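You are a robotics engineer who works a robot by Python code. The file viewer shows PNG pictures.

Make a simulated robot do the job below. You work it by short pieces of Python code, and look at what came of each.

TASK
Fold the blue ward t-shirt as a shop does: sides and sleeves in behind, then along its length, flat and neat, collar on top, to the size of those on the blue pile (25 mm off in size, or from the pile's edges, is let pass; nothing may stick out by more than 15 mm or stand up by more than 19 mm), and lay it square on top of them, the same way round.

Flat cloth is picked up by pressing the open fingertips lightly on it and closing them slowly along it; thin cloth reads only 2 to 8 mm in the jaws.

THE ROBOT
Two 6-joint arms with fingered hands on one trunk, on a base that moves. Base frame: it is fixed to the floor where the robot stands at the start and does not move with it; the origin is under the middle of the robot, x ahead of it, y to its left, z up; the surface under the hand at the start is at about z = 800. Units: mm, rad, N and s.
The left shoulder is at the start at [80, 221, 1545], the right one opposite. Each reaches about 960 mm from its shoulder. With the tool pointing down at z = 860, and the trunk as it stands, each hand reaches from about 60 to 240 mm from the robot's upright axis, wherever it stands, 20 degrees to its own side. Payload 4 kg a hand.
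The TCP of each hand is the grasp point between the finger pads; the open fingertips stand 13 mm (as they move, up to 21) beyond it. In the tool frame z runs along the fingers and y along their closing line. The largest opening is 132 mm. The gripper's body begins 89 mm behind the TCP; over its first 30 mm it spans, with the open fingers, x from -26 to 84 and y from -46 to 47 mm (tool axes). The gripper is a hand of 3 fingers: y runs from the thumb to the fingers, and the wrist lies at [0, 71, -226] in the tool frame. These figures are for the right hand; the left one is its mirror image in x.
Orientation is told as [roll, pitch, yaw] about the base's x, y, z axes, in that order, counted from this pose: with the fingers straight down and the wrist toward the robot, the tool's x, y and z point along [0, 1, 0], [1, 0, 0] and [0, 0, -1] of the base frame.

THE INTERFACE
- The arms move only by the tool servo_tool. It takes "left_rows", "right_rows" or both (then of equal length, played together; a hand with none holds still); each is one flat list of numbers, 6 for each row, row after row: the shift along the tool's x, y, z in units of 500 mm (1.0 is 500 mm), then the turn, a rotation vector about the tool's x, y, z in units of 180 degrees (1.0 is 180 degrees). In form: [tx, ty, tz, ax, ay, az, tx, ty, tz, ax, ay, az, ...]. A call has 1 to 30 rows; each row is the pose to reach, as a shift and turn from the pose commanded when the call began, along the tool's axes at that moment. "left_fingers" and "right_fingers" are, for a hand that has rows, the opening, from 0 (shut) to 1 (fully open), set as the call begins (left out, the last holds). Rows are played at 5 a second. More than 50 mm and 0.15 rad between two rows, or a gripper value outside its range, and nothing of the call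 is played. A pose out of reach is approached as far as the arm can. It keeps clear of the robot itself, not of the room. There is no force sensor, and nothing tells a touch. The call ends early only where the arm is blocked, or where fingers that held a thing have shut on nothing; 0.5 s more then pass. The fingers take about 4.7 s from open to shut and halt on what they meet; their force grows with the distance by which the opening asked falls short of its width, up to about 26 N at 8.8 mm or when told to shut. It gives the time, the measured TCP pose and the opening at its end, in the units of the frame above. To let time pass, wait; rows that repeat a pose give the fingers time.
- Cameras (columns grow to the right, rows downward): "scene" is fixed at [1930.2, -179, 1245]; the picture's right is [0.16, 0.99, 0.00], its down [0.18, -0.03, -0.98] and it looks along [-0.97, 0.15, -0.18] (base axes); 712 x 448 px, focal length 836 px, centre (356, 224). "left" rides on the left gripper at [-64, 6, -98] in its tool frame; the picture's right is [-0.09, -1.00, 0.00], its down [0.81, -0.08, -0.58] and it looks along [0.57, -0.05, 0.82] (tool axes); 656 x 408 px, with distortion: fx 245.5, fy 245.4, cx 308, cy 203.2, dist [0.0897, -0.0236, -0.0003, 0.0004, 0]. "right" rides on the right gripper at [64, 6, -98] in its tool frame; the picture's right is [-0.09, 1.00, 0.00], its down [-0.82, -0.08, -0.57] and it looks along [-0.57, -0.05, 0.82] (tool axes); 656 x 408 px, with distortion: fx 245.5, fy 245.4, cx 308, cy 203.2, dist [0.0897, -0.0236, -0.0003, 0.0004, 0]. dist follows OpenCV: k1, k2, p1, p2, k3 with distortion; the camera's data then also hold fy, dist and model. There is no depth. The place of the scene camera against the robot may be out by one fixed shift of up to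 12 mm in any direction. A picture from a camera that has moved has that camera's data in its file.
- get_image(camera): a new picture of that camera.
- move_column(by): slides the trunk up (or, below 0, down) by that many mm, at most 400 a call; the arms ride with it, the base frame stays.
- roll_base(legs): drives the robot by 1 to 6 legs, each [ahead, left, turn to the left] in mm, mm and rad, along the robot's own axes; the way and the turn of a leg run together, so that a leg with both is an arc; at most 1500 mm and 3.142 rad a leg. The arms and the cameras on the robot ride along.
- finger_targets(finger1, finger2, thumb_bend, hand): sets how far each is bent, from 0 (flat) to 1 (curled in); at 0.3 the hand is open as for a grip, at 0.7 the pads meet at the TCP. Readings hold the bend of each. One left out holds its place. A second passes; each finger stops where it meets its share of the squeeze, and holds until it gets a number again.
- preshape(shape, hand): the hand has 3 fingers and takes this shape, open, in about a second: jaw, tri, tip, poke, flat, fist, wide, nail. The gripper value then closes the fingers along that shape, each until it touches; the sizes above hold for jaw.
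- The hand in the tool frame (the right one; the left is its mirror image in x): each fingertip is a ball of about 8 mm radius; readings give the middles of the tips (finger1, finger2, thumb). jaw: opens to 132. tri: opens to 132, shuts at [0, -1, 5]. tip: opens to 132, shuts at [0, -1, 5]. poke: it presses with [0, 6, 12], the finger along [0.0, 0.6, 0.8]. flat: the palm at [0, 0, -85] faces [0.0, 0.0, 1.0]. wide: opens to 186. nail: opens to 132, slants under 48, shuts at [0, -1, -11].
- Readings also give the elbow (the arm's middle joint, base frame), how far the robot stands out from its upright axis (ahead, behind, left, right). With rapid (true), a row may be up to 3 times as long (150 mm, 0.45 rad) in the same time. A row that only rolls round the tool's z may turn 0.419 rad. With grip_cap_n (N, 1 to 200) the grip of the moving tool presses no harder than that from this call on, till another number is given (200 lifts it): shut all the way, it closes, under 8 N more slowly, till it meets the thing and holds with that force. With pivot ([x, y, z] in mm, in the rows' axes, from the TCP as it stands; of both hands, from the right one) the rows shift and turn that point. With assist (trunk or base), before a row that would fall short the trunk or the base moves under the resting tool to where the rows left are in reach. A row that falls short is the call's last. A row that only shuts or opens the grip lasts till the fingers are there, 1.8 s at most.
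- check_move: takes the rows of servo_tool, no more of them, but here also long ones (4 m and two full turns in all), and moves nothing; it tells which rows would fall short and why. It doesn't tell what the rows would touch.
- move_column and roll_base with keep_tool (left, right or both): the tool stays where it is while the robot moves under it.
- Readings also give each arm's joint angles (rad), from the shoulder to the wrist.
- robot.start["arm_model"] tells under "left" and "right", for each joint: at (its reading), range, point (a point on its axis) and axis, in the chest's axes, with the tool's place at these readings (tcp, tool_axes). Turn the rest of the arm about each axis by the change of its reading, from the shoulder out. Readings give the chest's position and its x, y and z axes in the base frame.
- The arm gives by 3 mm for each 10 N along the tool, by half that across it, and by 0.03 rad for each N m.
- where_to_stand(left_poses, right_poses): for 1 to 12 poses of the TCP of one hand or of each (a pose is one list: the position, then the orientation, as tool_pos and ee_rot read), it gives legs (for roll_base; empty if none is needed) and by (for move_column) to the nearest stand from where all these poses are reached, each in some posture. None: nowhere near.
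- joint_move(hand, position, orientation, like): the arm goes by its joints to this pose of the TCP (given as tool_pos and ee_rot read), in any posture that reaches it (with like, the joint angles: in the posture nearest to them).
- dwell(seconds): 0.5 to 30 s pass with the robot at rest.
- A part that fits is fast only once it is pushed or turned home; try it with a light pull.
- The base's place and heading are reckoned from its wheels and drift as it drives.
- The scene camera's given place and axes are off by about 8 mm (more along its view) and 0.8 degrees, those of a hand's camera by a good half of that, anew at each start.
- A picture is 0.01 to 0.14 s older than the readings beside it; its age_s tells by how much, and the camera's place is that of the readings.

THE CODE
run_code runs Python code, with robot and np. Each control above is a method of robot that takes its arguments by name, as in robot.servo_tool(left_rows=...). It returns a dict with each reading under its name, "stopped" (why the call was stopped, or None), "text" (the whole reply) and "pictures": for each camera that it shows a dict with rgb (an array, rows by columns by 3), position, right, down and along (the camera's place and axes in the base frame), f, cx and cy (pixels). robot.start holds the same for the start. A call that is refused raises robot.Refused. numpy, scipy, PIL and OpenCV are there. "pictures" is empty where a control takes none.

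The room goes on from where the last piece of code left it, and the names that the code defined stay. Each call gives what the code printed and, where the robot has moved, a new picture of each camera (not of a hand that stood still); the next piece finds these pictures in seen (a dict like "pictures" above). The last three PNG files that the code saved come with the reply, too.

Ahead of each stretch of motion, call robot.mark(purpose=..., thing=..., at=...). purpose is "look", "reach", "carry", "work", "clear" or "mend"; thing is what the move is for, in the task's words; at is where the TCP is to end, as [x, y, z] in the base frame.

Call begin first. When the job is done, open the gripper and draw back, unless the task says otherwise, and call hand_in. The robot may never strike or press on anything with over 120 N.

Request:
begin()

```text
The code runs in /workdir/runs/start0.
time: 0.0
left_tool_pos: [728.5, 221.4, 1013.8]
left_ee_rot: [0.0, -0.499, 0.0]
left_gripper_width: 132.0
left_shape: jaw
left_bend: [0.3, 0.3, 0.3]
left_fingertips: [[-11.6, 73.8, 4.4], [11.8, 73.5, 5.3], [0.5, -74.8, 3.8]]
left_joint angles: [0.0, 0.639, 0.0, 0.99, 0.0, -1.826, 0.0]
left_elbow: [334.0, 221.0, 1266.0]
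right_tool_pos: [655.0, -190.0, 997.2]
right_ee_rot: [-0.002, 0.004, 0.0]
right_gripper_width: 132.0
right_shape: jaw
right_bend: [0.3, 0.3, 0.3]
right_fingertips: [[11.8, 74.0, 4.6], [-13.0, 73.5, 4.9], [-0.5, -74.9, 3.9]]
right_joint angles: [-0.049, 0.911, 0.0, 0.417, 0.033, -2.025, 0.052]
right_elbow: [399.0, -205.0, 1345.0]
trunk travel left (down, up): [-797.0, 43.0]
robot x, y, heading: [1.1, 0.1, -0.001]
stands out: [810.0, 290.0, 290.0, 300.0]
chest position: [5.9, 0.2, 1544.4]
chest axes: [[1.0, 0.0, -0.0038], [0.0, 1.0, -0.0001], [0.0038, 0.0001, 1.0]]
at 0 s; pictures: scene, right, left
```

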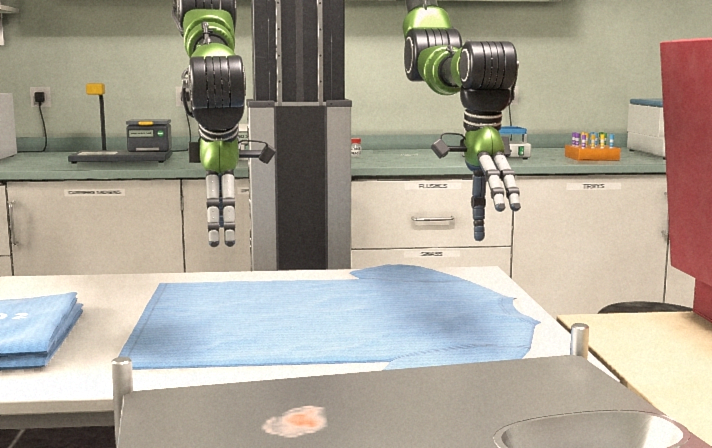

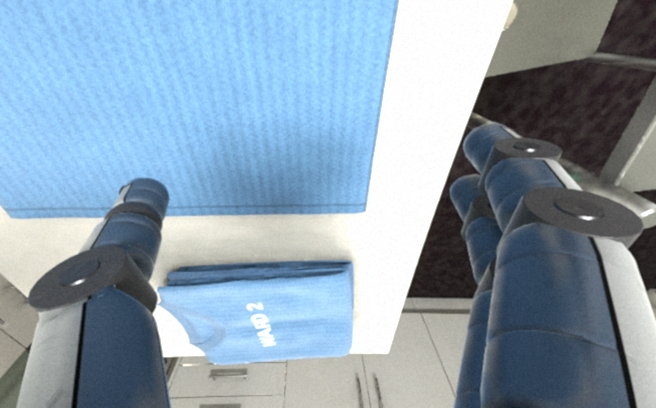

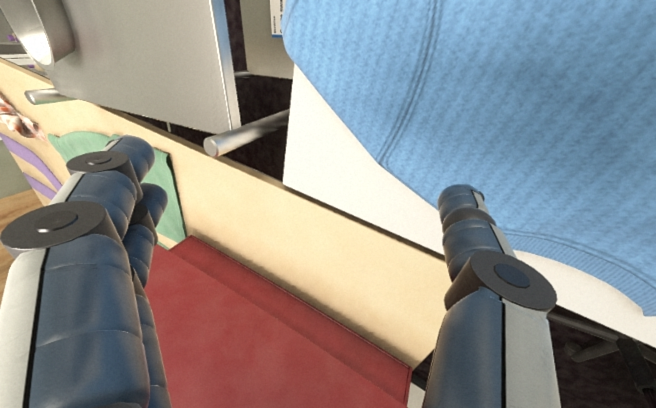

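```python
import numpy as np, cv2
from PIL import Image
s=robot.start
print(s.keys())
for k,v in s.items():
    if k not in('pictures',): print(k, str(v)[:1500])
for c,p in s['pictures'].items():
    print(c,{k:(v if k!='rgb' else v.shape) for k,v in p.items()})
    Image.fromarray(p['rgb']).resize((p['rgb'].shape[1]*2,p['rgb'].shape[0]*2),Image.LANCZOS).save(f's_{c}.png')
```

```text
dict_keys(['stopped', 'text', 'time', 'left_tool_pos', 'left_ee_rot', 'left_gripper_width', 'left_shape', 'left_bend', 'left_fingertips', 'left_joint angles', 'left_elbow', 'right_tool_pos', 'right_ee_rot', 'right_gripper_width', 'right_shape', 'right_bend', 'right_fingertips', 'right_joint angles', 'right_elbow', 'trunk travel left (down, up)', 'robot x, y, heading', 'stands out', 'chest position', 'chest axes', 'pictures', 'arm_model'])
stopped None
text time: 0.0
left_tool_pos: [728.5, 221.4, 1013.8]
left_ee_rot: [0.0, -0.499, 0.0]
left_gripper_width: 132.0
left_shape: jaw
left_bend: [0.3, 0.3, 0.3]
left_fingertips: [[-11.6, 73.8, 4.4], [11.8, 73.5, 5.3], [0.5, -74.8, 3.8]]
left_joint angles: [0.0, 0.639, 0.0, 0.99, 0.0, -1.826, 0.0]
left_elbow: [334.0, 221.0, 1266.0]
right_tool_pos: [655.0, -190.0, 997.2]
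right_ee_rot: [-0.002, 0.004, 0.0]
right_gripper_width: 132.0
right_shape: jaw
right_bend: [0.3, 0.3, 0.3]
right_fingertips: [[11.8, 74.0, 4.6], [-13.0, 73.5, 4.9], [-0.5, -74.9, 3.9]]
right_joint angles: [-0.049, 0.911, 0.0, 0.417, 0.033, -2.025, 0.052]
right_elbow: [399.0, -205.0, 1345.0]
trunk travel left (down, up): [-797.0, 43.0]
robot x, y, heading: [1.1, 0.1, -0.001]
stands out: [810.0, 290.0, 290.0, 300.0]
chest position: [5.9, 0.2, 1544.4]
chest axes: [[1.0, 0.0, -0.0038], [0.0, 1.0, -0.0001], [0.0038, 0.0001, 1.0]]
time 0.0
left_tool_pos [728.5, 221.4, 1013.8]
left_ee_rot [0.0, -0.499, 0.0]
left_gripper_width 132.0
left_shape jaw
left_bend [0.3, 0.3, 0.3]
left_fingertips [[-11.6, 73.8, 4.4], [11.8, 73.5, 5.3], [0.5, -74.8, 3.8]]
left_joint angles [0.0, 0.639, 0.0, 0.99, 0.0, -1.826, 0.0]
left_elbow [334.0, 221.0, 1266.0]
right_tool_pos [655.0, -190.0, 997.2]
right_ee_rot [-0.002, 0.004, 0.0]
right_gripper_width 132.0
right_shape jaw
right_bend [0.3, 0.3, 0.3]
right_fingertips [[11.8, 74.0, 4.6], [-13.0, 73.5, 4.9], [-0.5, -74.9, 3.9]]
right_joint angles [-0.049, 0.911, 0.0, 0.417, 0.033, -2.025, 0.052]
right_elbow [399.0, -205.0, 1345.0]
trunk travel left (down, up) [-797.0, 43.0]
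robot x, y, heading [1.1, 0.1, -0.001]
stands out [810.0, 290.0, 290.0, 300.0]
chest position [5.9, 0.2, 1544.4]
chest axes [[1.0, 0.0, -0.0038], [0.0, 1.0, -0.0001], [0.0038, 0.0001, 1.0]]
arm_model {'left': {'at': [0.00052, 0.63931, 0.0, 0.9903, -0.00087, -1.82509, -0.00087], 'range': [[-1.8675, 1.8675], [-1.15192, 2.16421], [0.0, 0.0], [0.03491, 2.56563], [-2.86234, 2.86234], [-2.00713, 2.00713], [-3.00197, 3.00197]], 'point': [[73.7, 220.7, 104.1], [74.1, 220.7, 0.5], [141.5, 220.7, -89.6], [329.3, 220.8, -276.8], [440.9, 220.9, -307.8], [673.1, 221.0, -293.2], [659.7, 221.1, -362.0]], 'axis': [[-0.0038, -0.0001, 1.0], [0.0005, -1.0, -0.0001], [0.0, 0.0, 0.0], [0.0005, -1.0, -0.0001], [-0.998, -0.0005, -0.0628], [0.0006, -1.0, -0.0009], [0.1903, -0.0008, 0.9817]], 'slides': [False, False, False, False, False, False, False], 'tcp': [720.7, 221.2, -524.8], 'tool_axes': [[0.0003, 1.0, 0.0008], [0.8744, -0.0006, 0.4852], [0.4852, 0.0005, -0.8744]]}, 'right': {'at': [-0.04817, 0.91071, 0.0, 0.41696, 0.03368, -2.02406, 0.05219], 'range': [[-1.8675, 1.8675], [-1.15192, 2.16421], [0.0, 0.0], [0.03491, 2.56563], [-2.86234, 2.86234], [-2.00713, 2.00713], [-3.00197, 3.00197]], 'point': [[73.7, -221.0, 104.0], [74.1, -221.0, 0.4], [163.1, -216.7, -68.2], [394.0, -205.6, -198.3], [491.2, -200.9, -261.1], [716.9, -190.0, -316.2], [672.1, -190.0, -370.0]], 'axis': [[0.0038, 0.0001, -1.0], [0.0482, -0.9988, 0.0001], [0.0, 0.0, 0.0], [0.0482, -0.9988, 0.0001], [0.9704, 0.0468, -0.2369], [0.0402, -0.9987, -0.0326], [-0.6389, -0.0006, -0.7693]], 'slides': [False, False, False, False, False, False, False], 'tcp': [647.3, -190.2, -542.1], 'tool_axes': [[0.0, 1.0, -0.0008], [1.0, 0.0, 0.00
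scene {'position': array([1930.2, -179. , 1245. ]), 'right': array([0.1551, 0.9879, 0.    ]), 'down': array([ 0.178 , -0.0279, -0.9836]), 'along': array([-0.9717,  0.1525, -0.1802]), 'f': 836.0, 'cx': 356.0, 'cy': 224.0, 'age_s': 0.025, 'rgb': (448, 712, 3)}
right {'position': array([ 660.8, -125.9, 1095.1]), 'right': array([ 0.9957, -0.0928, -0.003 ]), 'down': array([-0.074 , -0.8141,  0.576 ]), 'along': array([-0.0559, -0.5733, -0.8174]), 'f': 245.5, 'cx': 308.0, 'cy': 203.2, 'fy': 245.4, 'dist': array([ 0.0897, -0.0236, -0.0003,  0.0004,  0.    ]), 'model': 'radial', 'age_s': 0.034, 'rgb': (408, 656, 3)}
left {'position': array([ 687.1,  158.4, 1102.5]), 'right': array([-0.8745, -0.0919, -0.4763]), 'down': array([-0.3414,  0.8143,  0.4696]), 'along': array([ 0.3446,  0.5732, -0.7434]), 'f': 245.5, 'cx': 308.0, 'cy': 203.2, 'fy': 245.4, 'dist': array([ 0.0897, -0.0236, -0.0003,  0.0004,  0.    ]), 'model': 'radial', 'age_s': 0.034, 'rgb': (408, 656, 3)}
at 0 s; pictures: s_scene.png, s_right.png, s_left.png
```

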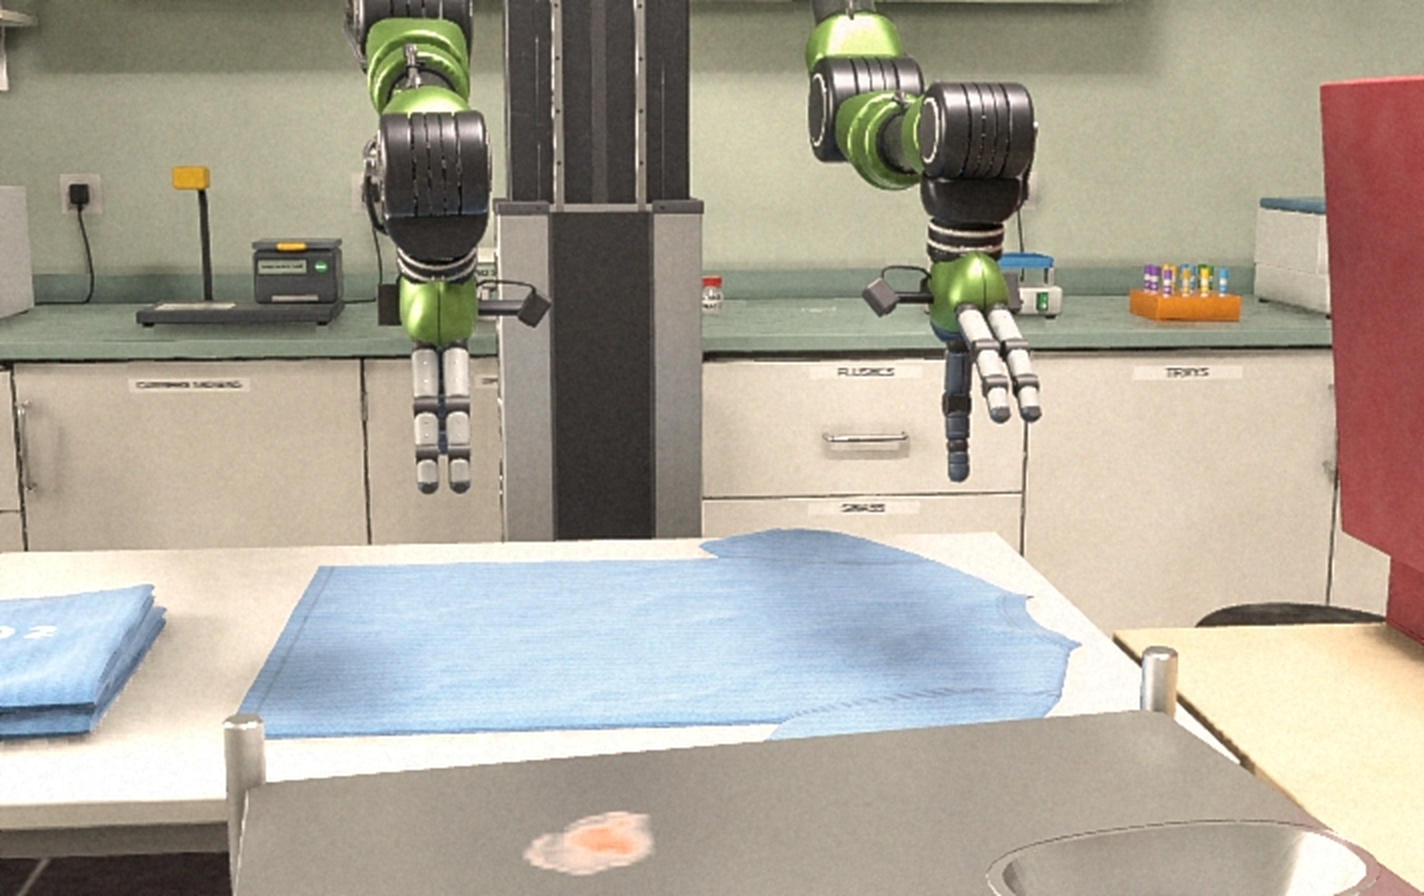

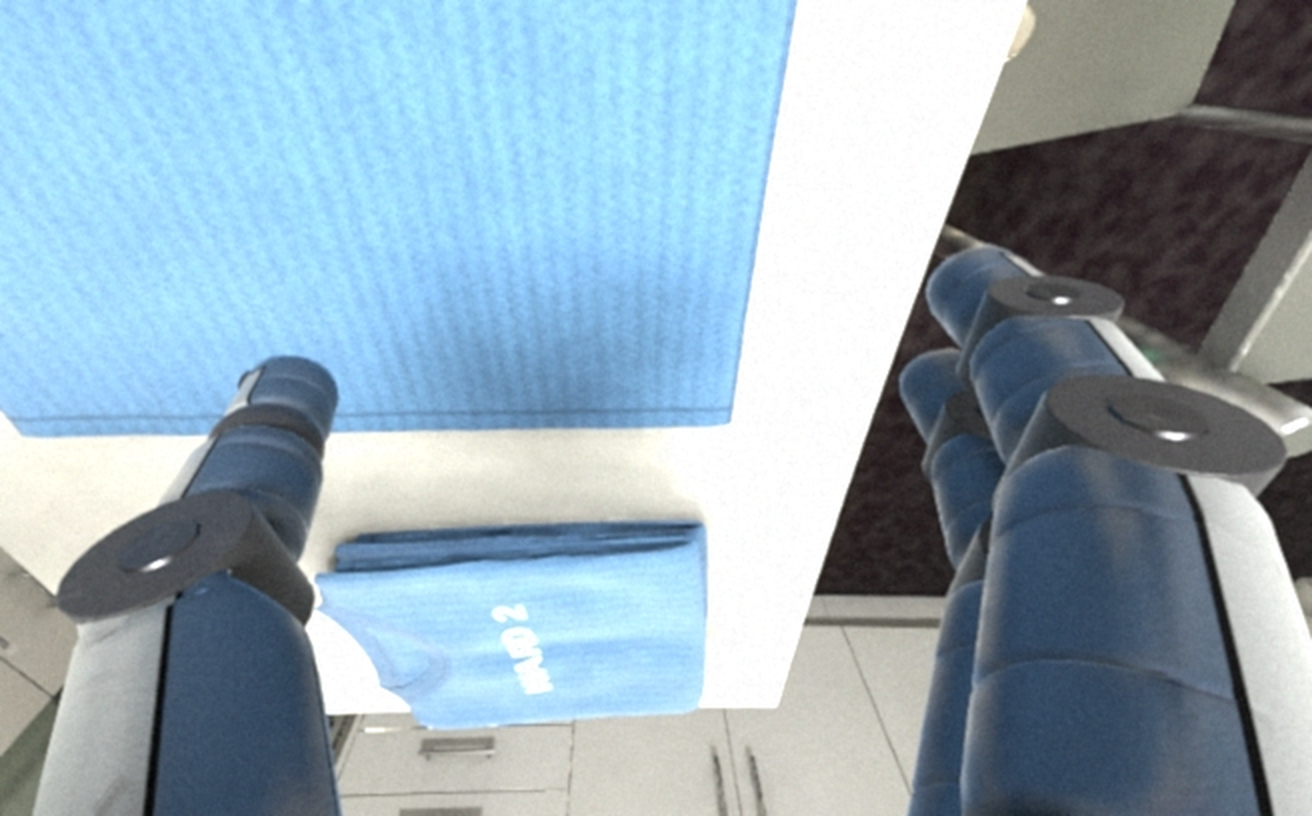

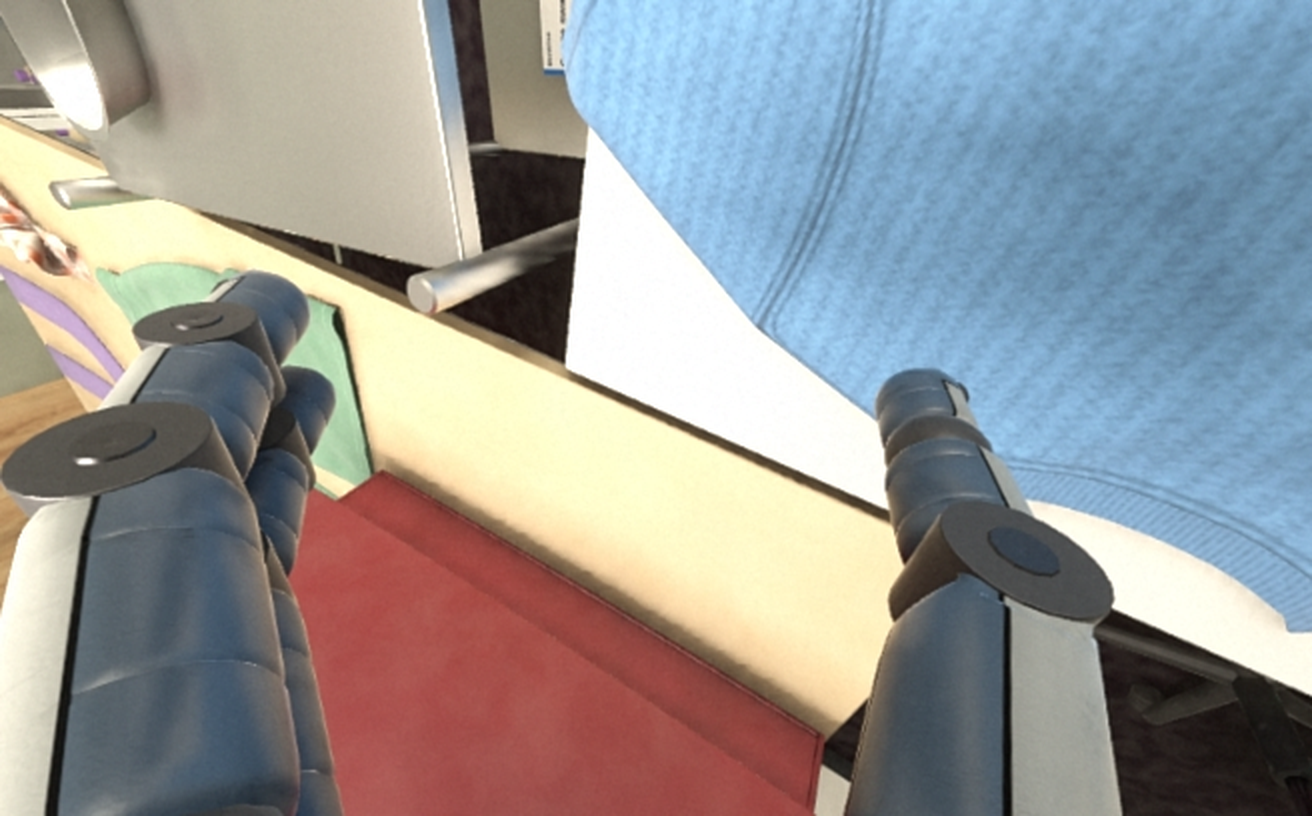

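```python
from scipy.spatial.transform import Rotation as Rot
from PIL import ImageDraw
def proj(p,P):
    P=np.asarray(P,float); d=P-p['position']
    x=d@p['right'];y=d@p['down'];z=d@p['along']
    x=x/z;y=y/z
    if 'dist' in p:
        k1,k2,p1,p2,k3=p['dist'];r2=x*x+y*y
        g=1+k1*r2+k2*r2*r2+k3*r2**3
        xd=x*g+2*p1*x*y+p2*(r2+2*x*x); yd=y*g+p1*(r2+2*y*y)+2*p2*x*y
        bad=(r2>3.2)|(z<=0)
    else: xd,yd=x,y;bad=z<=0
    u=p['cx']+p['f']*xd; v=p['cy']+p.get('fy',p['f'])*yd
    u=np.where(bad,-1e4,u);v=np.where(bad,-1e4,v)
    return np.stack([u,v],-1)
def ray(p,u,v):
    if 'dist' in p:
        K=np.array([[p['f'],0,p['cx']],[0,p['fy'],p['cy']],[0,0,1.]])
        x,y=cv2.undistortPointsIter(np.array([[[u,v]]],float),K,np.array(p['dist']),None,None,(3,100,1e-9))[0,0]
    else: x,y=(u-p['cx'])/p['f'],(v-p['cy'])/p['f']
    d=p['along']+x*p['right']+y*p['down']; return d/np.linalg.norm(d)
def hit(p,u,v,z=800):
    d=ray(p,u,v); return p['position']+d*(z-p['position'][2])/d[2]
def tri(obs):
    A=np.zeros((3,3));b=np.zeros(3)
    for p,u,v in obs:
        d=ray(p,u,v);M=np.eye(3)-np.outer(d,d);A+=M;b+=M@p['position']
    X=np.linalg.solve(A,b)
    return X,[np.round(proj(p,X)-[u,v],1) for p,u,v in obs]
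def top(p,z=800,xr=(150,950),yr=(-850,550),sc=1.0,name=None,grid=True,gs=50,gain=1.0):
    xs=np.arange(xr[1],xr[0],-1/sc);ys=np.arange(yr[1],yr[0],-1/sc)
    X,Y=np.meshgrid(xs,ys,indexing='ij')
    uv=proj(p,np.stack([X,Y,np.full_like(X,z)],-1)).astype(np.float32)
    im=cv2.remap(p['rgb'],uv[...,0],uv[...,1],cv2.INTER_CUBIC)
    if gain!=1: im=np.clip(im*gain,0,255).astype(np.uint8)
    I=Image.fromarray(im)
    if grid:
        d=ImageDraw.Draw(I,'RGBA')
        for x in range(int(np.ceil(xr[0]/gs)*gs),xr[1],gs):
            r=(xr[1]-x)*sc; d.line([(0,r),(I.width,r)],fill=(255,0,0,70 if x%100 else 120)); d.text((2,r+1),str(x),fill=(255,0,0,255))
        for y in range(int(np.ceil(yr[0]/gs)*gs),yr[1],gs):
            c=(yr[1]-y)*sc; d.line([(c,0),(c,I.height)],fill=(255,0,0,70 if y%100 else 120)); d.text((c+2,2),str(y),fill=(255,0,0,255))
    if name: I.save(name)
    return I
P0=robot.start['pictures']
for c in P0: top(P0[c],name=f't_{c}.png')
```

```text
at 0 s; pictures: t_scene.png, t_right.png, t_left.png
```

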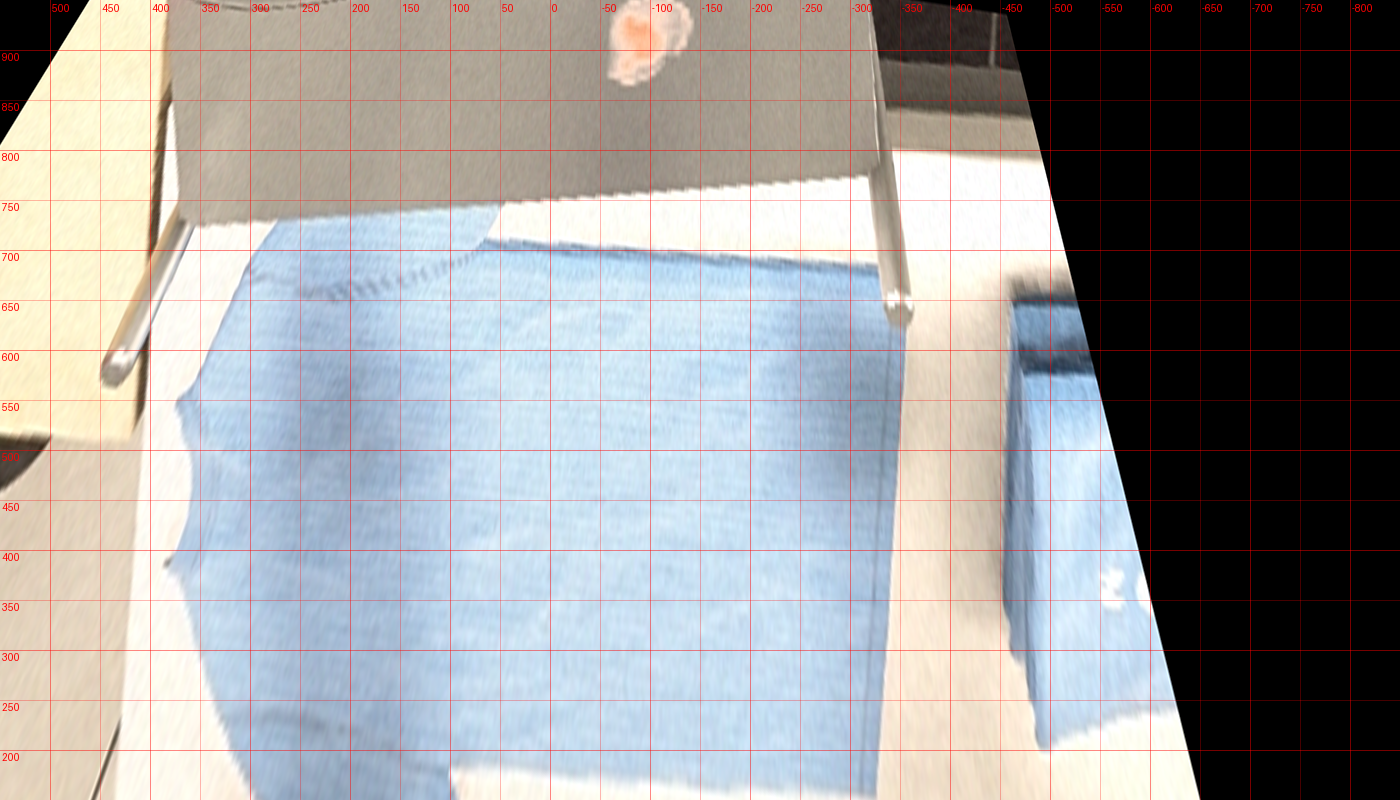

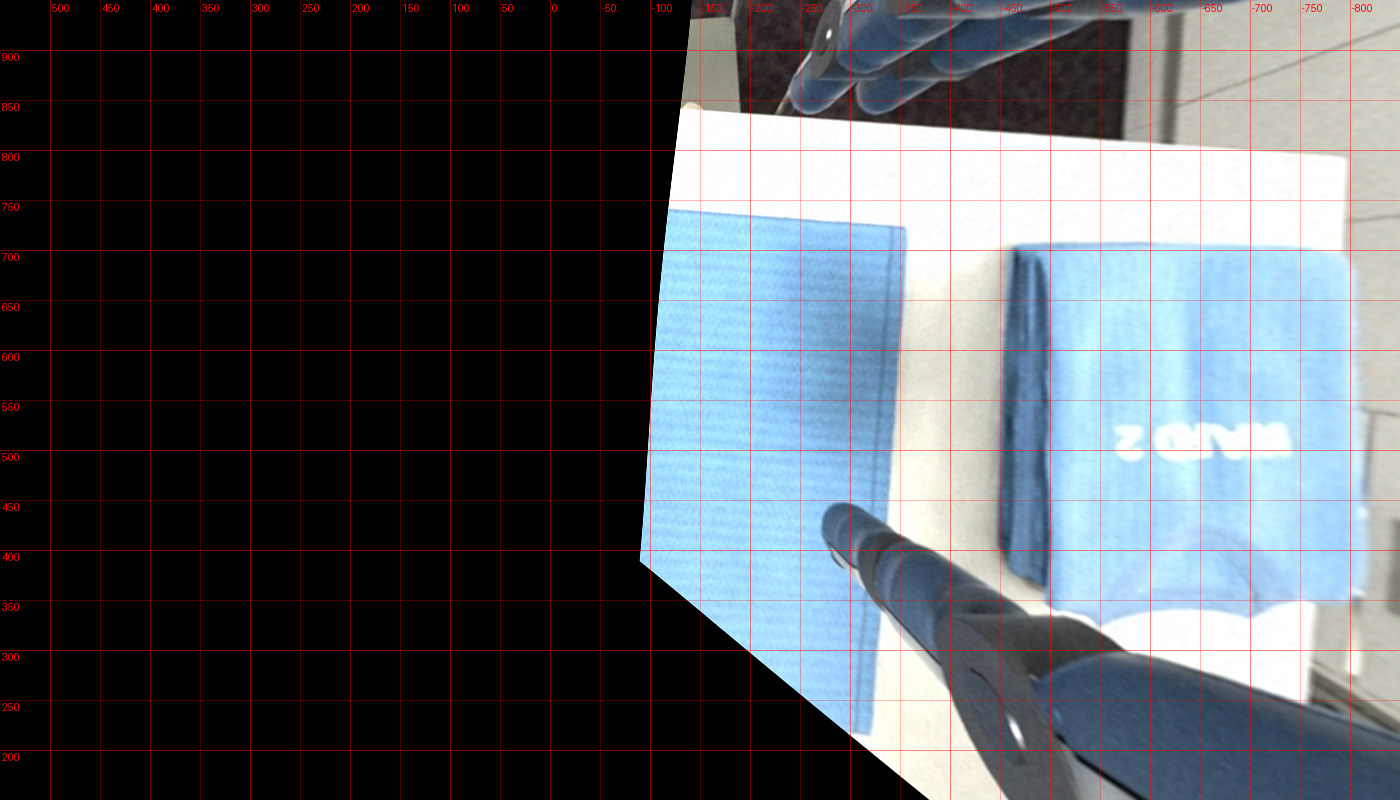

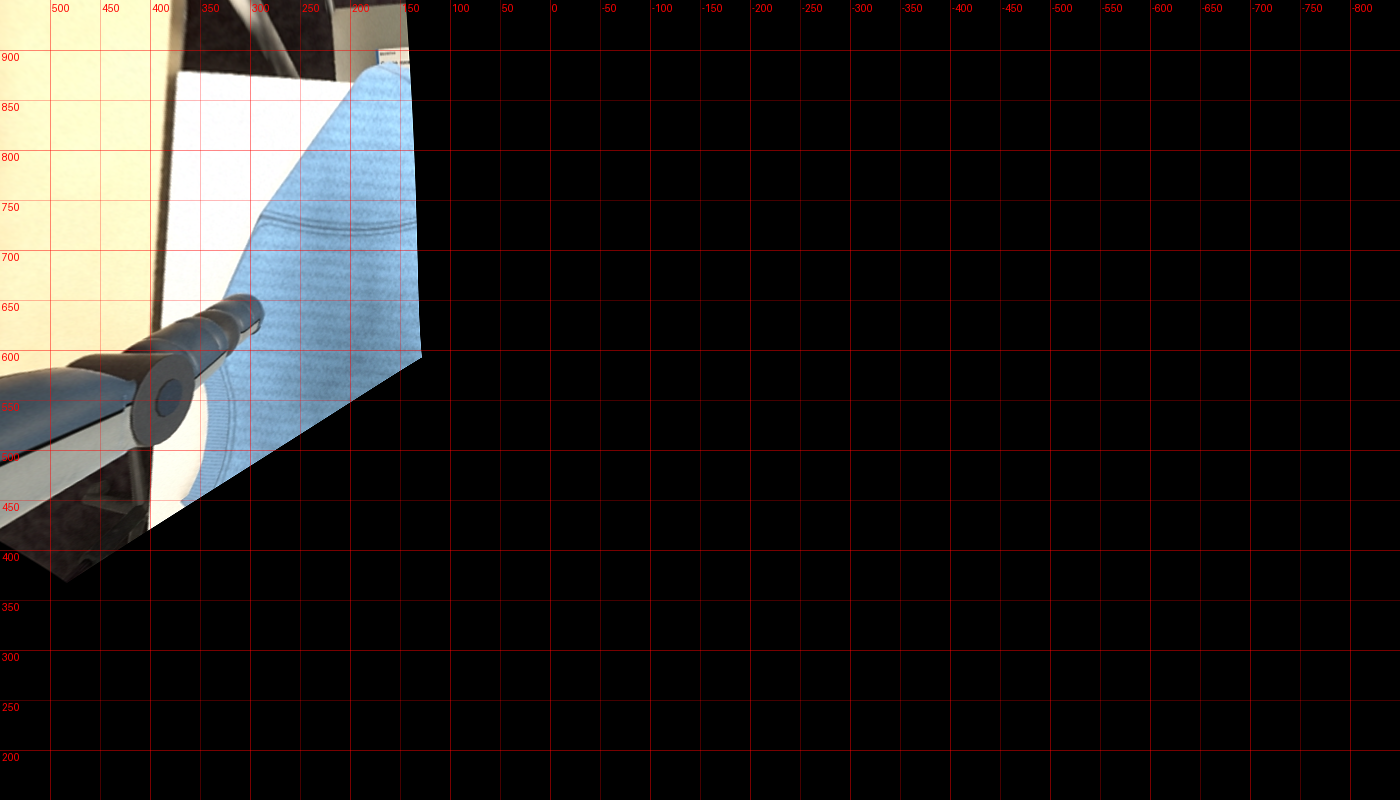

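```python
AM=robot.start['arm_model']
print(AM['right']['tool_axes'], AM.keys())
def crop(p,box,sc,name,g=10,gamma=1.0):
    a=p['rgb'] if isinstance(p,dict) else p
    if gamma!=1: a=(255*(a/255.)**gamma).astype(np.uint8)
    I=Image.fromarray(a).crop(box).resize(((box[2]-box[0])*sc,(box[3]-box[1])*sc),Image.BICUBIC)
    d=ImageDraw.Draw(I,'RGBA')
    if g:
        for u in range(int(np.ceil(box[0]/g)*g),box[2],g):
            c=(u-box[0]+.5)*sc; d.line([(c,0),(c,I.height)],fill=(255,0,0,45)); d.text((c+1,0),str(u),fill=(255,0,0,255))
        for v in range(int(np.ceil(box[1]/g)*g),box[3],g):
            r=(v-box[1]+.5)*sc; d.line([(0,r),(I.width,r)],fill=(255,0,0,45)); d.text((0,r+1),str(v),fill=(255,0,0,255))
    I.save(name); return I
crop(P0['scene'],(0,220,260,420),5,'a.png',20)
crop(P0['scene'],(330,180,600,400),5,'b.png',20)
crop(P0['right'],(140,190,410,380),5,'c.png',20,gamma=2)
```

```text
[[0.0, 1.0, -0.0008], [1.0, 0.0, 0.005], [0.005, -0.0008, -1.0]] dict_keys(['left', 'right'])
at 0 s; pictures: a.png, b.png, c.png
```

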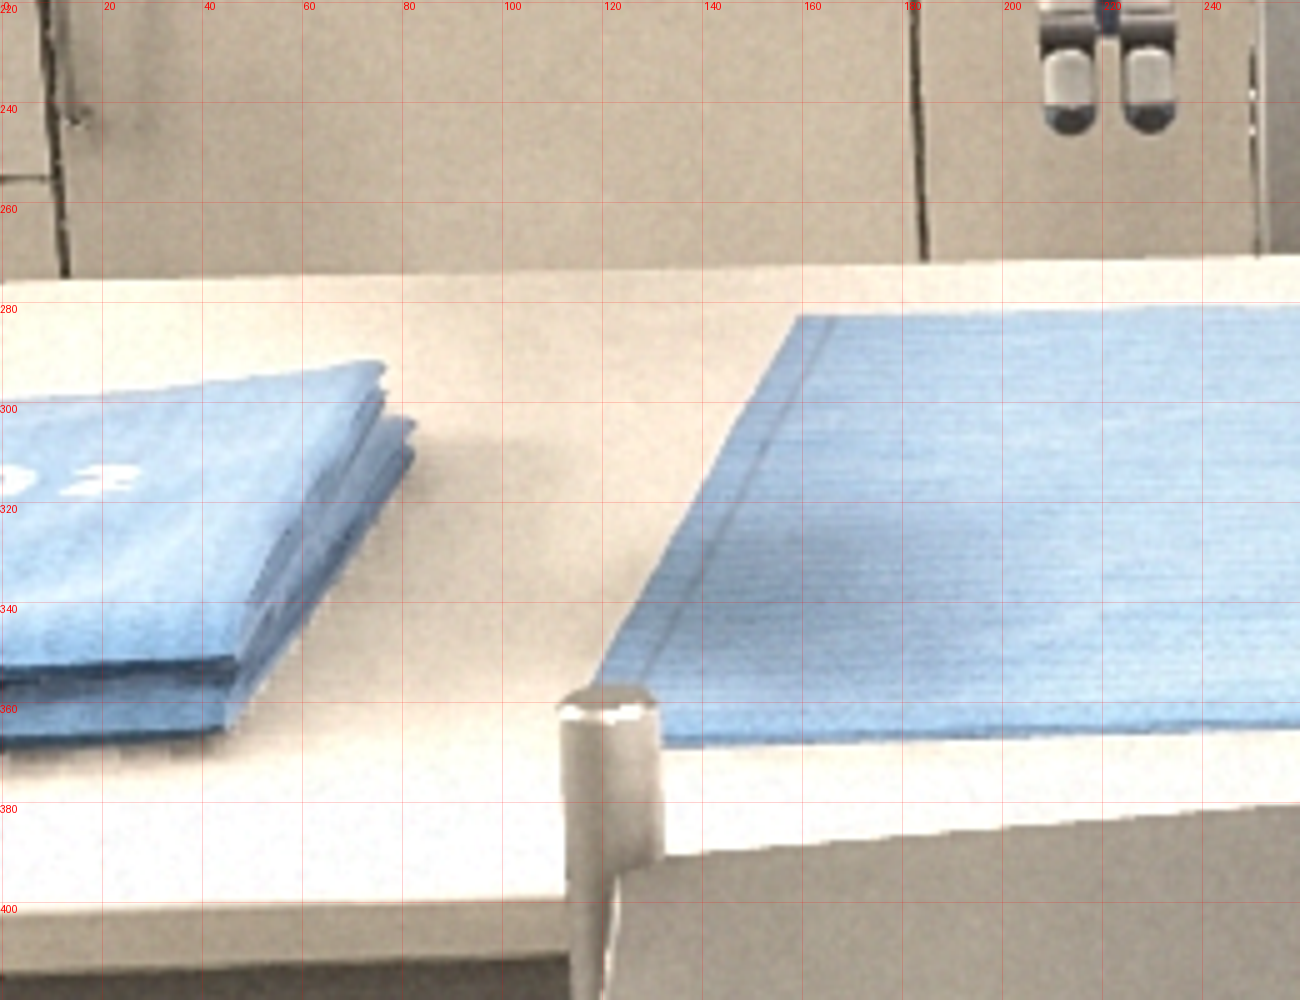

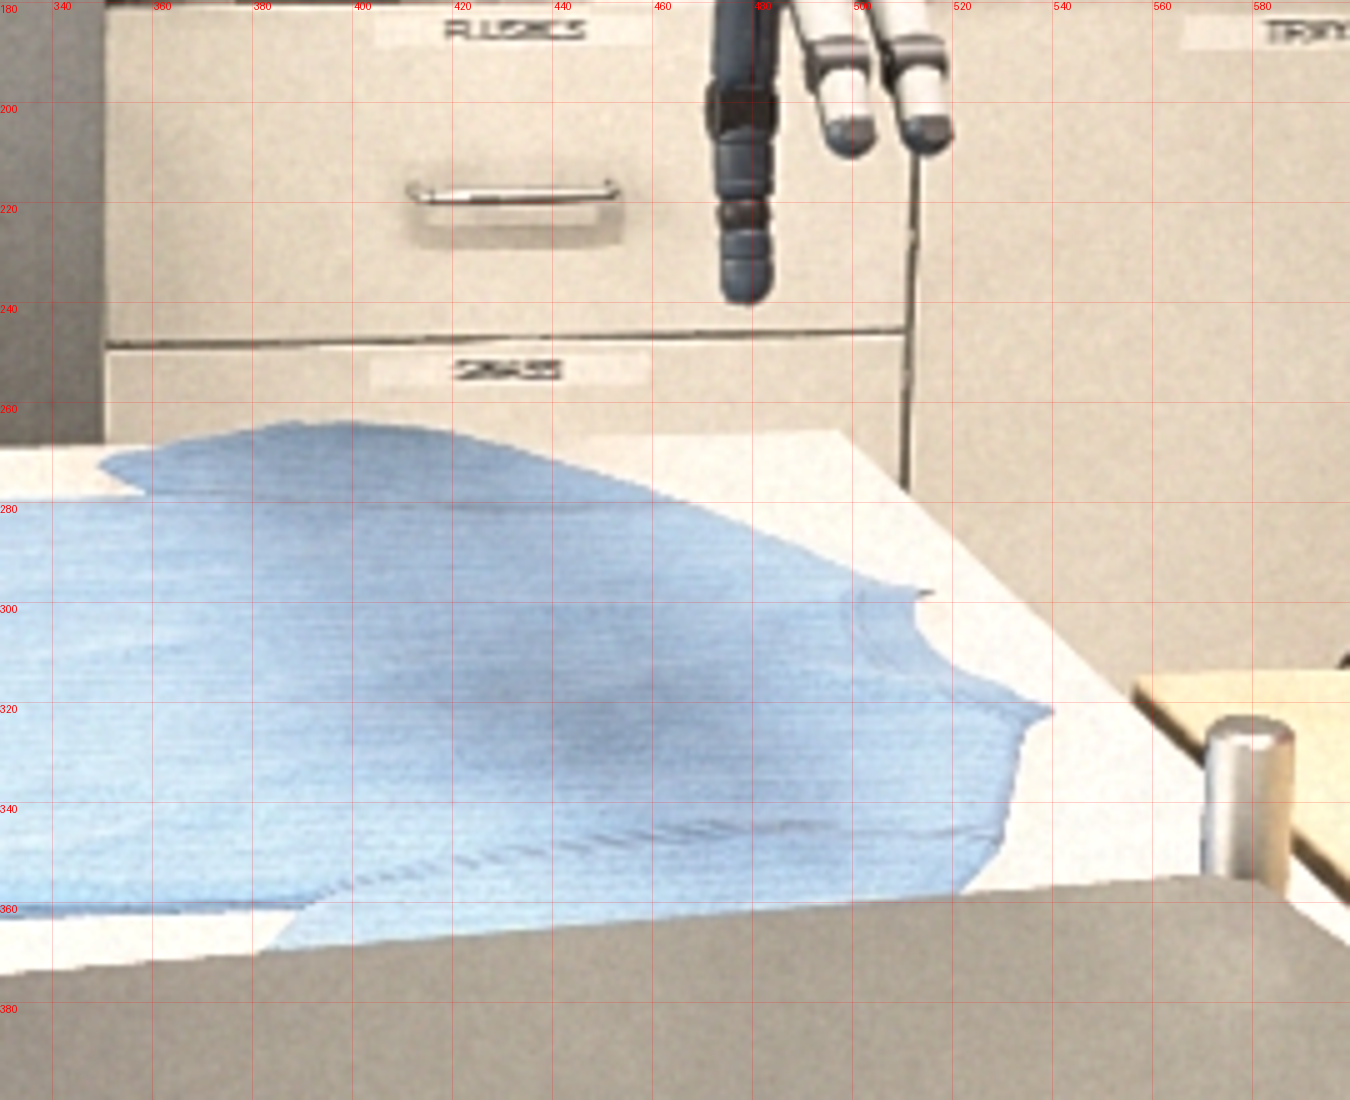

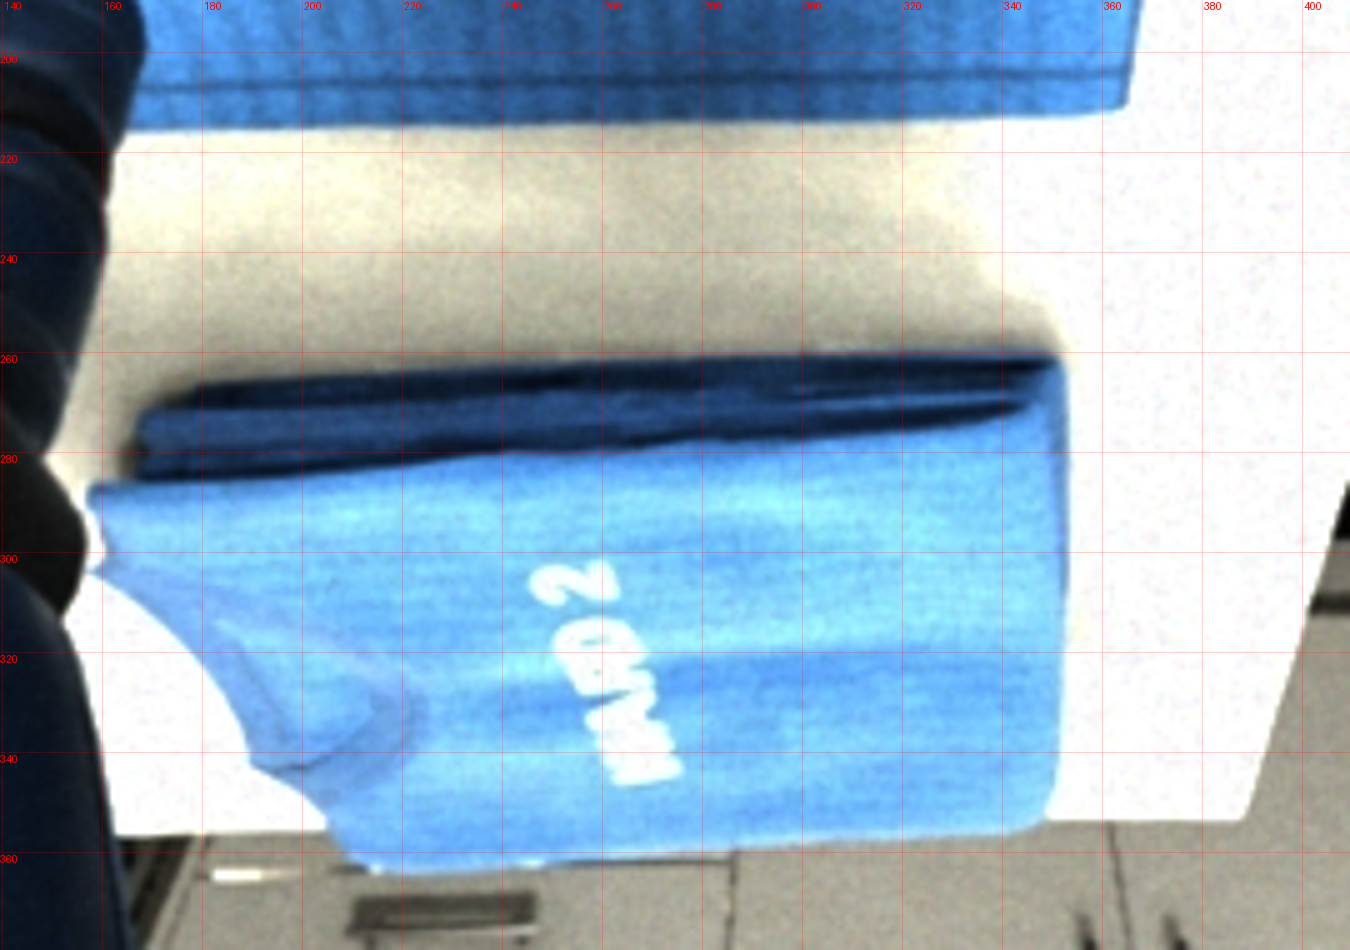

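```python
from scipy.optimize import least_squares
R0=np.array([[0,1,0],[1,0,0],[0,0,-1.]]).T
def rpy2R(r): return Rot.from_euler('xyz',r).as_matrix()@R0
def R2rpy(R): return Rot.from_matrix(R@R0.T).as_euler('xyz')
def pose(s,h): return np.array(s[h+'_tool_pos'],float),rpy2R(s[h+'_ee_rot'])
def tips(s,h):
    p,R=pose(s,h); return p+np.array(s[h+'_fingertips'])@R.T
S0=robot.start
print(tips(S0,'right'),tips(S0,'left'))
for h in('right','left'): print(h,proj(P0['scene'],tips(S0,h)),proj(P0[h],tips(S0,h)))
def adj(p,d):
    q=dict(p);R=Rot.from_rotvec(d[3:6]).as_matrix()
    q['position']=p['position']+d[:3]
    for k in('right','down','along'): q[k]=R@p[k]
    return q
crop(P0['right'],(0,150,200,260),6,'a.png',10,gamma=1.5)
crop(P0['left'],(480,200,656,350),6,'b.png',10,gamma=1.5)
crop(P0['left'],(260,0,480,220),5,'c.png',10,gamma=1.5)
```

```text
[[ 728.98091369 -178.20922359  992.28044699]
 [ 728.47991609 -203.00977399  992.03204956]
 [ 580.08500327 -190.50779899  993.60063819]] [[ 795.40655224  209.8        1045.25335066]
 [ 795.57382672  233.2        1044.31953095]
 [ 664.63947749  221.9         974.66799692]]
right [[228.12203124 247.94225351]
 [210.79199274 248.59202364]
 [219.83537404 228.48822378]] [[476.95746724 153.0453635 ]
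 [459.8238333  199.92951335]
 [157.86760488 203.3897564 ]]
left [[501.21495268 212.57623043]
 [516.88514428 212.81575839]
 [480.66437126 242.37487432]] [[140.01661678 151.95603778]
 [156.66306584 196.13183503]
 [460.74361506 201.83693574]]
at 0 s; pictures: a.png, b.png, c.png
```

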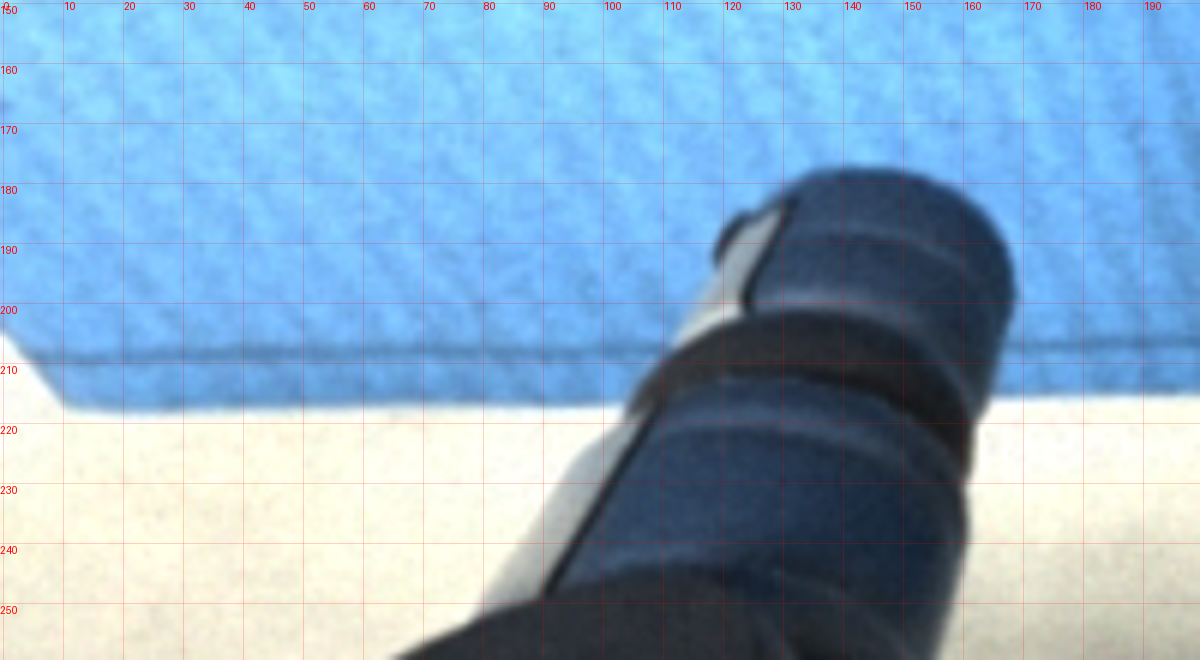

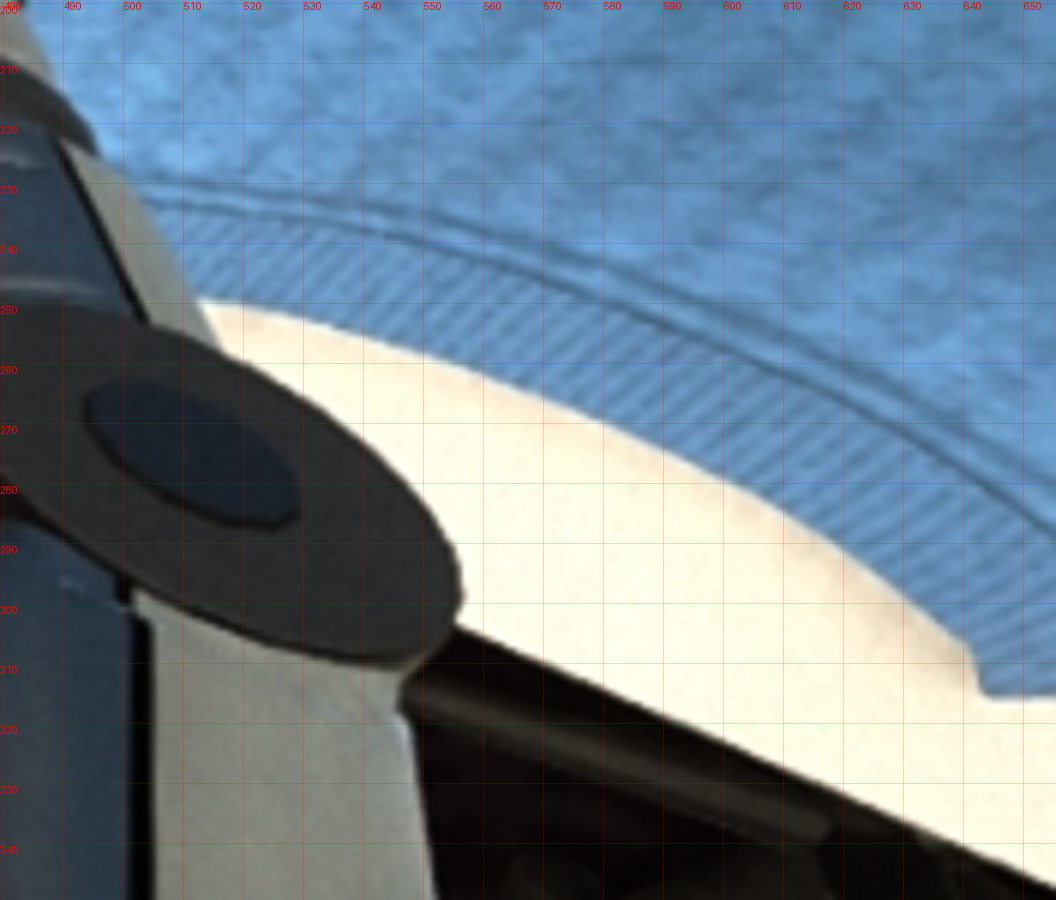

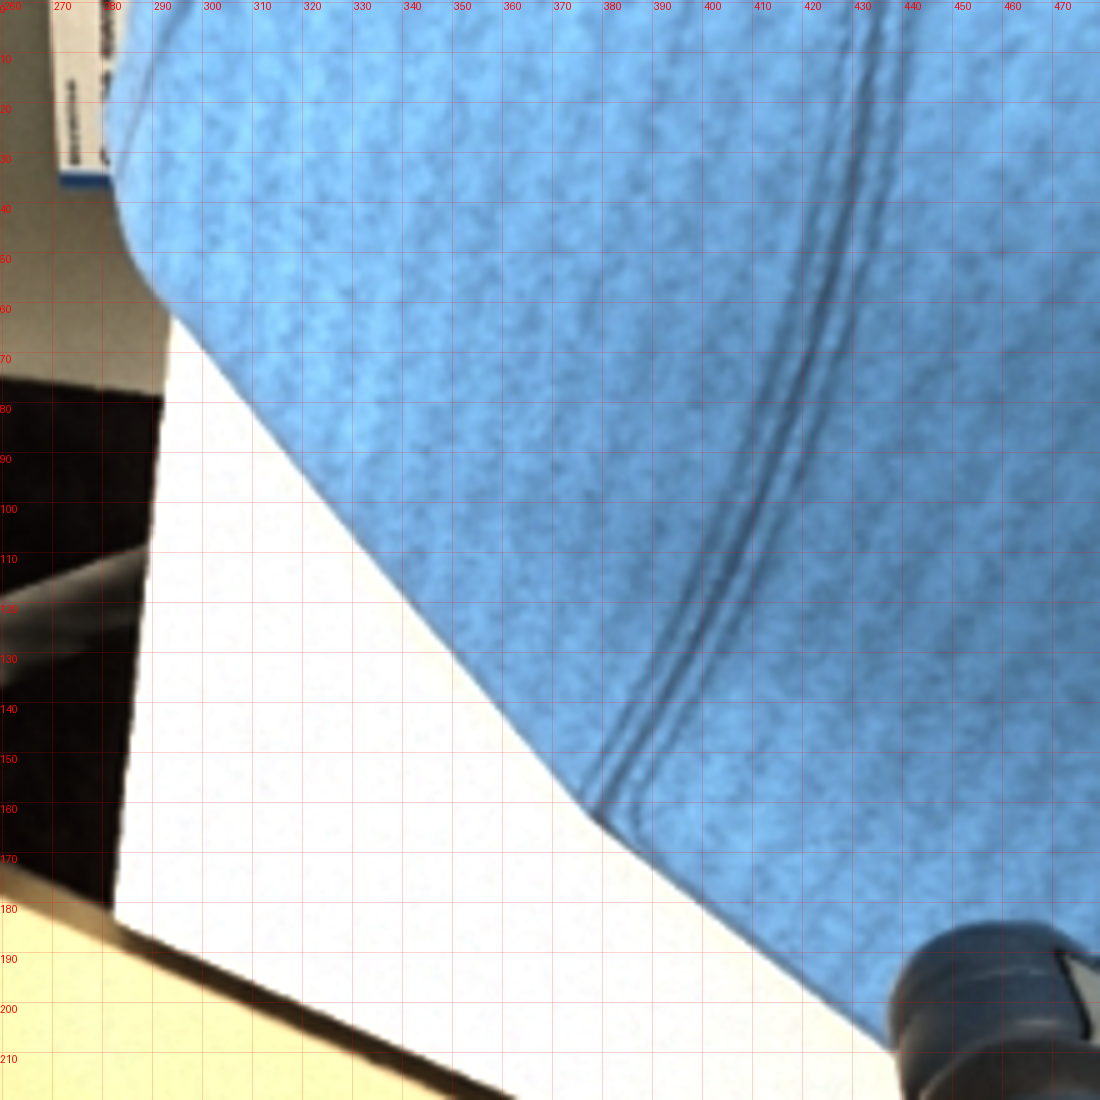

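```python
CAL={'scene':np.zeros(6),'left':np.zeros(6),'right':np.zeros(6)}
def adjc(p,d):
    B=np.array([p['right'],p['down'],p['along']]).T
    q=dict(p);B2=B@Rot.from_rotvec(d[3:6]).as_matrix()
    q['position']=p['position']+B@d[:3]
    q['right'],q['down'],q['along']=B2.T
    return q
def C(p,c): return adjc(p,CAL[c])
KN=[] # known points: cam, pic, X, uv, sigma
tr=tips(S0,'right');tl=tips(S0,'left')
for X,uv in[(tr[0],(229.4,241.2)),(tr[1],(213.5,241.3)),(tl[0],(499.6,205.9)),(tl[1],(515,205.6)),(tl[2],(479,235.3))]: KN.append(('scene',P0['scene'],X,uv,0.7))
PT={ # name:(z offset over the table or None,[(cam,pic,uv)])
'hemN':(2,[('scene',P0['scene'],(159,283)),('right',P0['right'],(10.5,217.3))]),
'hemF':(2,[('scene',P0['scene'],(112,369.5)),('right',P0['right'],(364.5,211.5))]),
'colN':(3,[('scene',P0['scene'],(516,298)),('left',P0['left'],(643,315.5))]),
'shF':(2,[('scene',P0['scene'],(529.5,346)),('left',P0['left'],(378.5,163))]),
'pileN':(None,[('scene',P0['scene'],(76,292)),('right',P0['right'],(157,287))]),
}
def BA(verbose=True):
    names=list(PT);x0=[np.concatenate([CAL[c] for c in('scene','left','right')]),[800.]]
    for n in names: x0.append(tri([(C(p,c),*uv) for c,p,uv in PT[n][1]])[0])
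    x0=np.concatenate(x0)
    def f(x):
        D={'scene':x[:6],'left':x[6:12],'right':x[12:18]};r=[]
        r+=list(x[:3]/10)+list(x[3:6]/0.012)
        for c in('left','right'): r+=list(D[c][:3]/3.5)+list(D[c][3:]/0.007)
        r.append((x[18]-ZT[0])/ZT[1])
        for c,p,X,uv,s in KN: r+=list((proj(adjc(p,D[c]),X)-uv)/s)
        for i,n in enumerate(names):
            X=x[19+3*i:22+3*i]
            if PT[n][0] is not None: r.append((X[2]-x[18]-PT[n][0])/1.5)
            for c,p,uv in PT[n][1]: r+=list((proj(adjc(p,D[c]),X)-uv)/0.9)
        return np.array(r)
    o=least_squares(f,x0,loss='soft_l1',f_scale=2)
    x=o.x;CAL['scene'],CAL['left'],CAL['right']=x[:6],x[6:12],x[12:18]
    if verbose:
        print('cost',o.cost,'table',x[18]);
        for c in CAL: print(c,np.round(CAL[c][:3],1),np.round(np.degrees(CAL[c][3:]),2))
        for i,n in enumerate(names): print(n,np.round(x[19+3*i:22+3*i],1),[np.round(proj(C(p,c),x[19+3*i:22+3*i])-uv,1).tolist() for c,p,uv in PT[n][1]])
    return x
ZT=[800,8]
np.set_printoptions(suppress=True,precision=3,linewidth=160)
x=BA()
top(C(P0['scene'],'scene'),z=x[18],xr=(0,950),name='a.png')
sc=C(P0['scene'],'scene')
for n,uv in dict(tabNL=(497.5,265.5),tabN0=(0,276),tabF=(0,402),pitN=(359,278.5),cuffN=(349.5,272.5),shN=(466,280),colF=(540.5,322),pitF=(391,361),pileFb=(44,365.5)).items(): print(n,hit(sc,*uv,x[18]+1))
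```

```text
cost 3.8218404772429713 table 802.1246203776185
scene [ -6.1   5.2 -14.6] [-0.23  0.27  0.12]
left [1.1 0.6 0.4] [-0.04  0.04 -0.01]
right [1.1 1.8 0. ] [-0.15  0.12 -0.16]
hemN [ 220.2 -321.6  803.9] [[0.2, -0.1], [0.0, 0.1]]
hemF [ 724.9 -356.1  803.7] [[-0.0, -0.2], [0.1, 0.0]]
colN [452.2 367.2 804.8] [[0.0, -0.3], [-0.0, -0.0]]
shF [732.6 288.2 805.2] [[-0.1, 0.7], [0.1, 0.1]]
pileN [ 380.2 -460.2  833.7] [[0.0, 0.0], [-0.0, 0.0]]
tabNL [183.722 420.581 803.125]
tabN0 [ 100.651 -663.504  803.125]
tabF [ 826.362 -489.159  803.125]
pitN [248.823  93.293 803.125]
cuffN [193.445  81.481 803.125]
shN [298.345 312.983 803.125]
colF [604.483 357.091 803.125]
pitF [755.97   58.643 803.125]
pileFb [ 690.133 -459.211  803.125]
at 0 s; pictures: a.png
```

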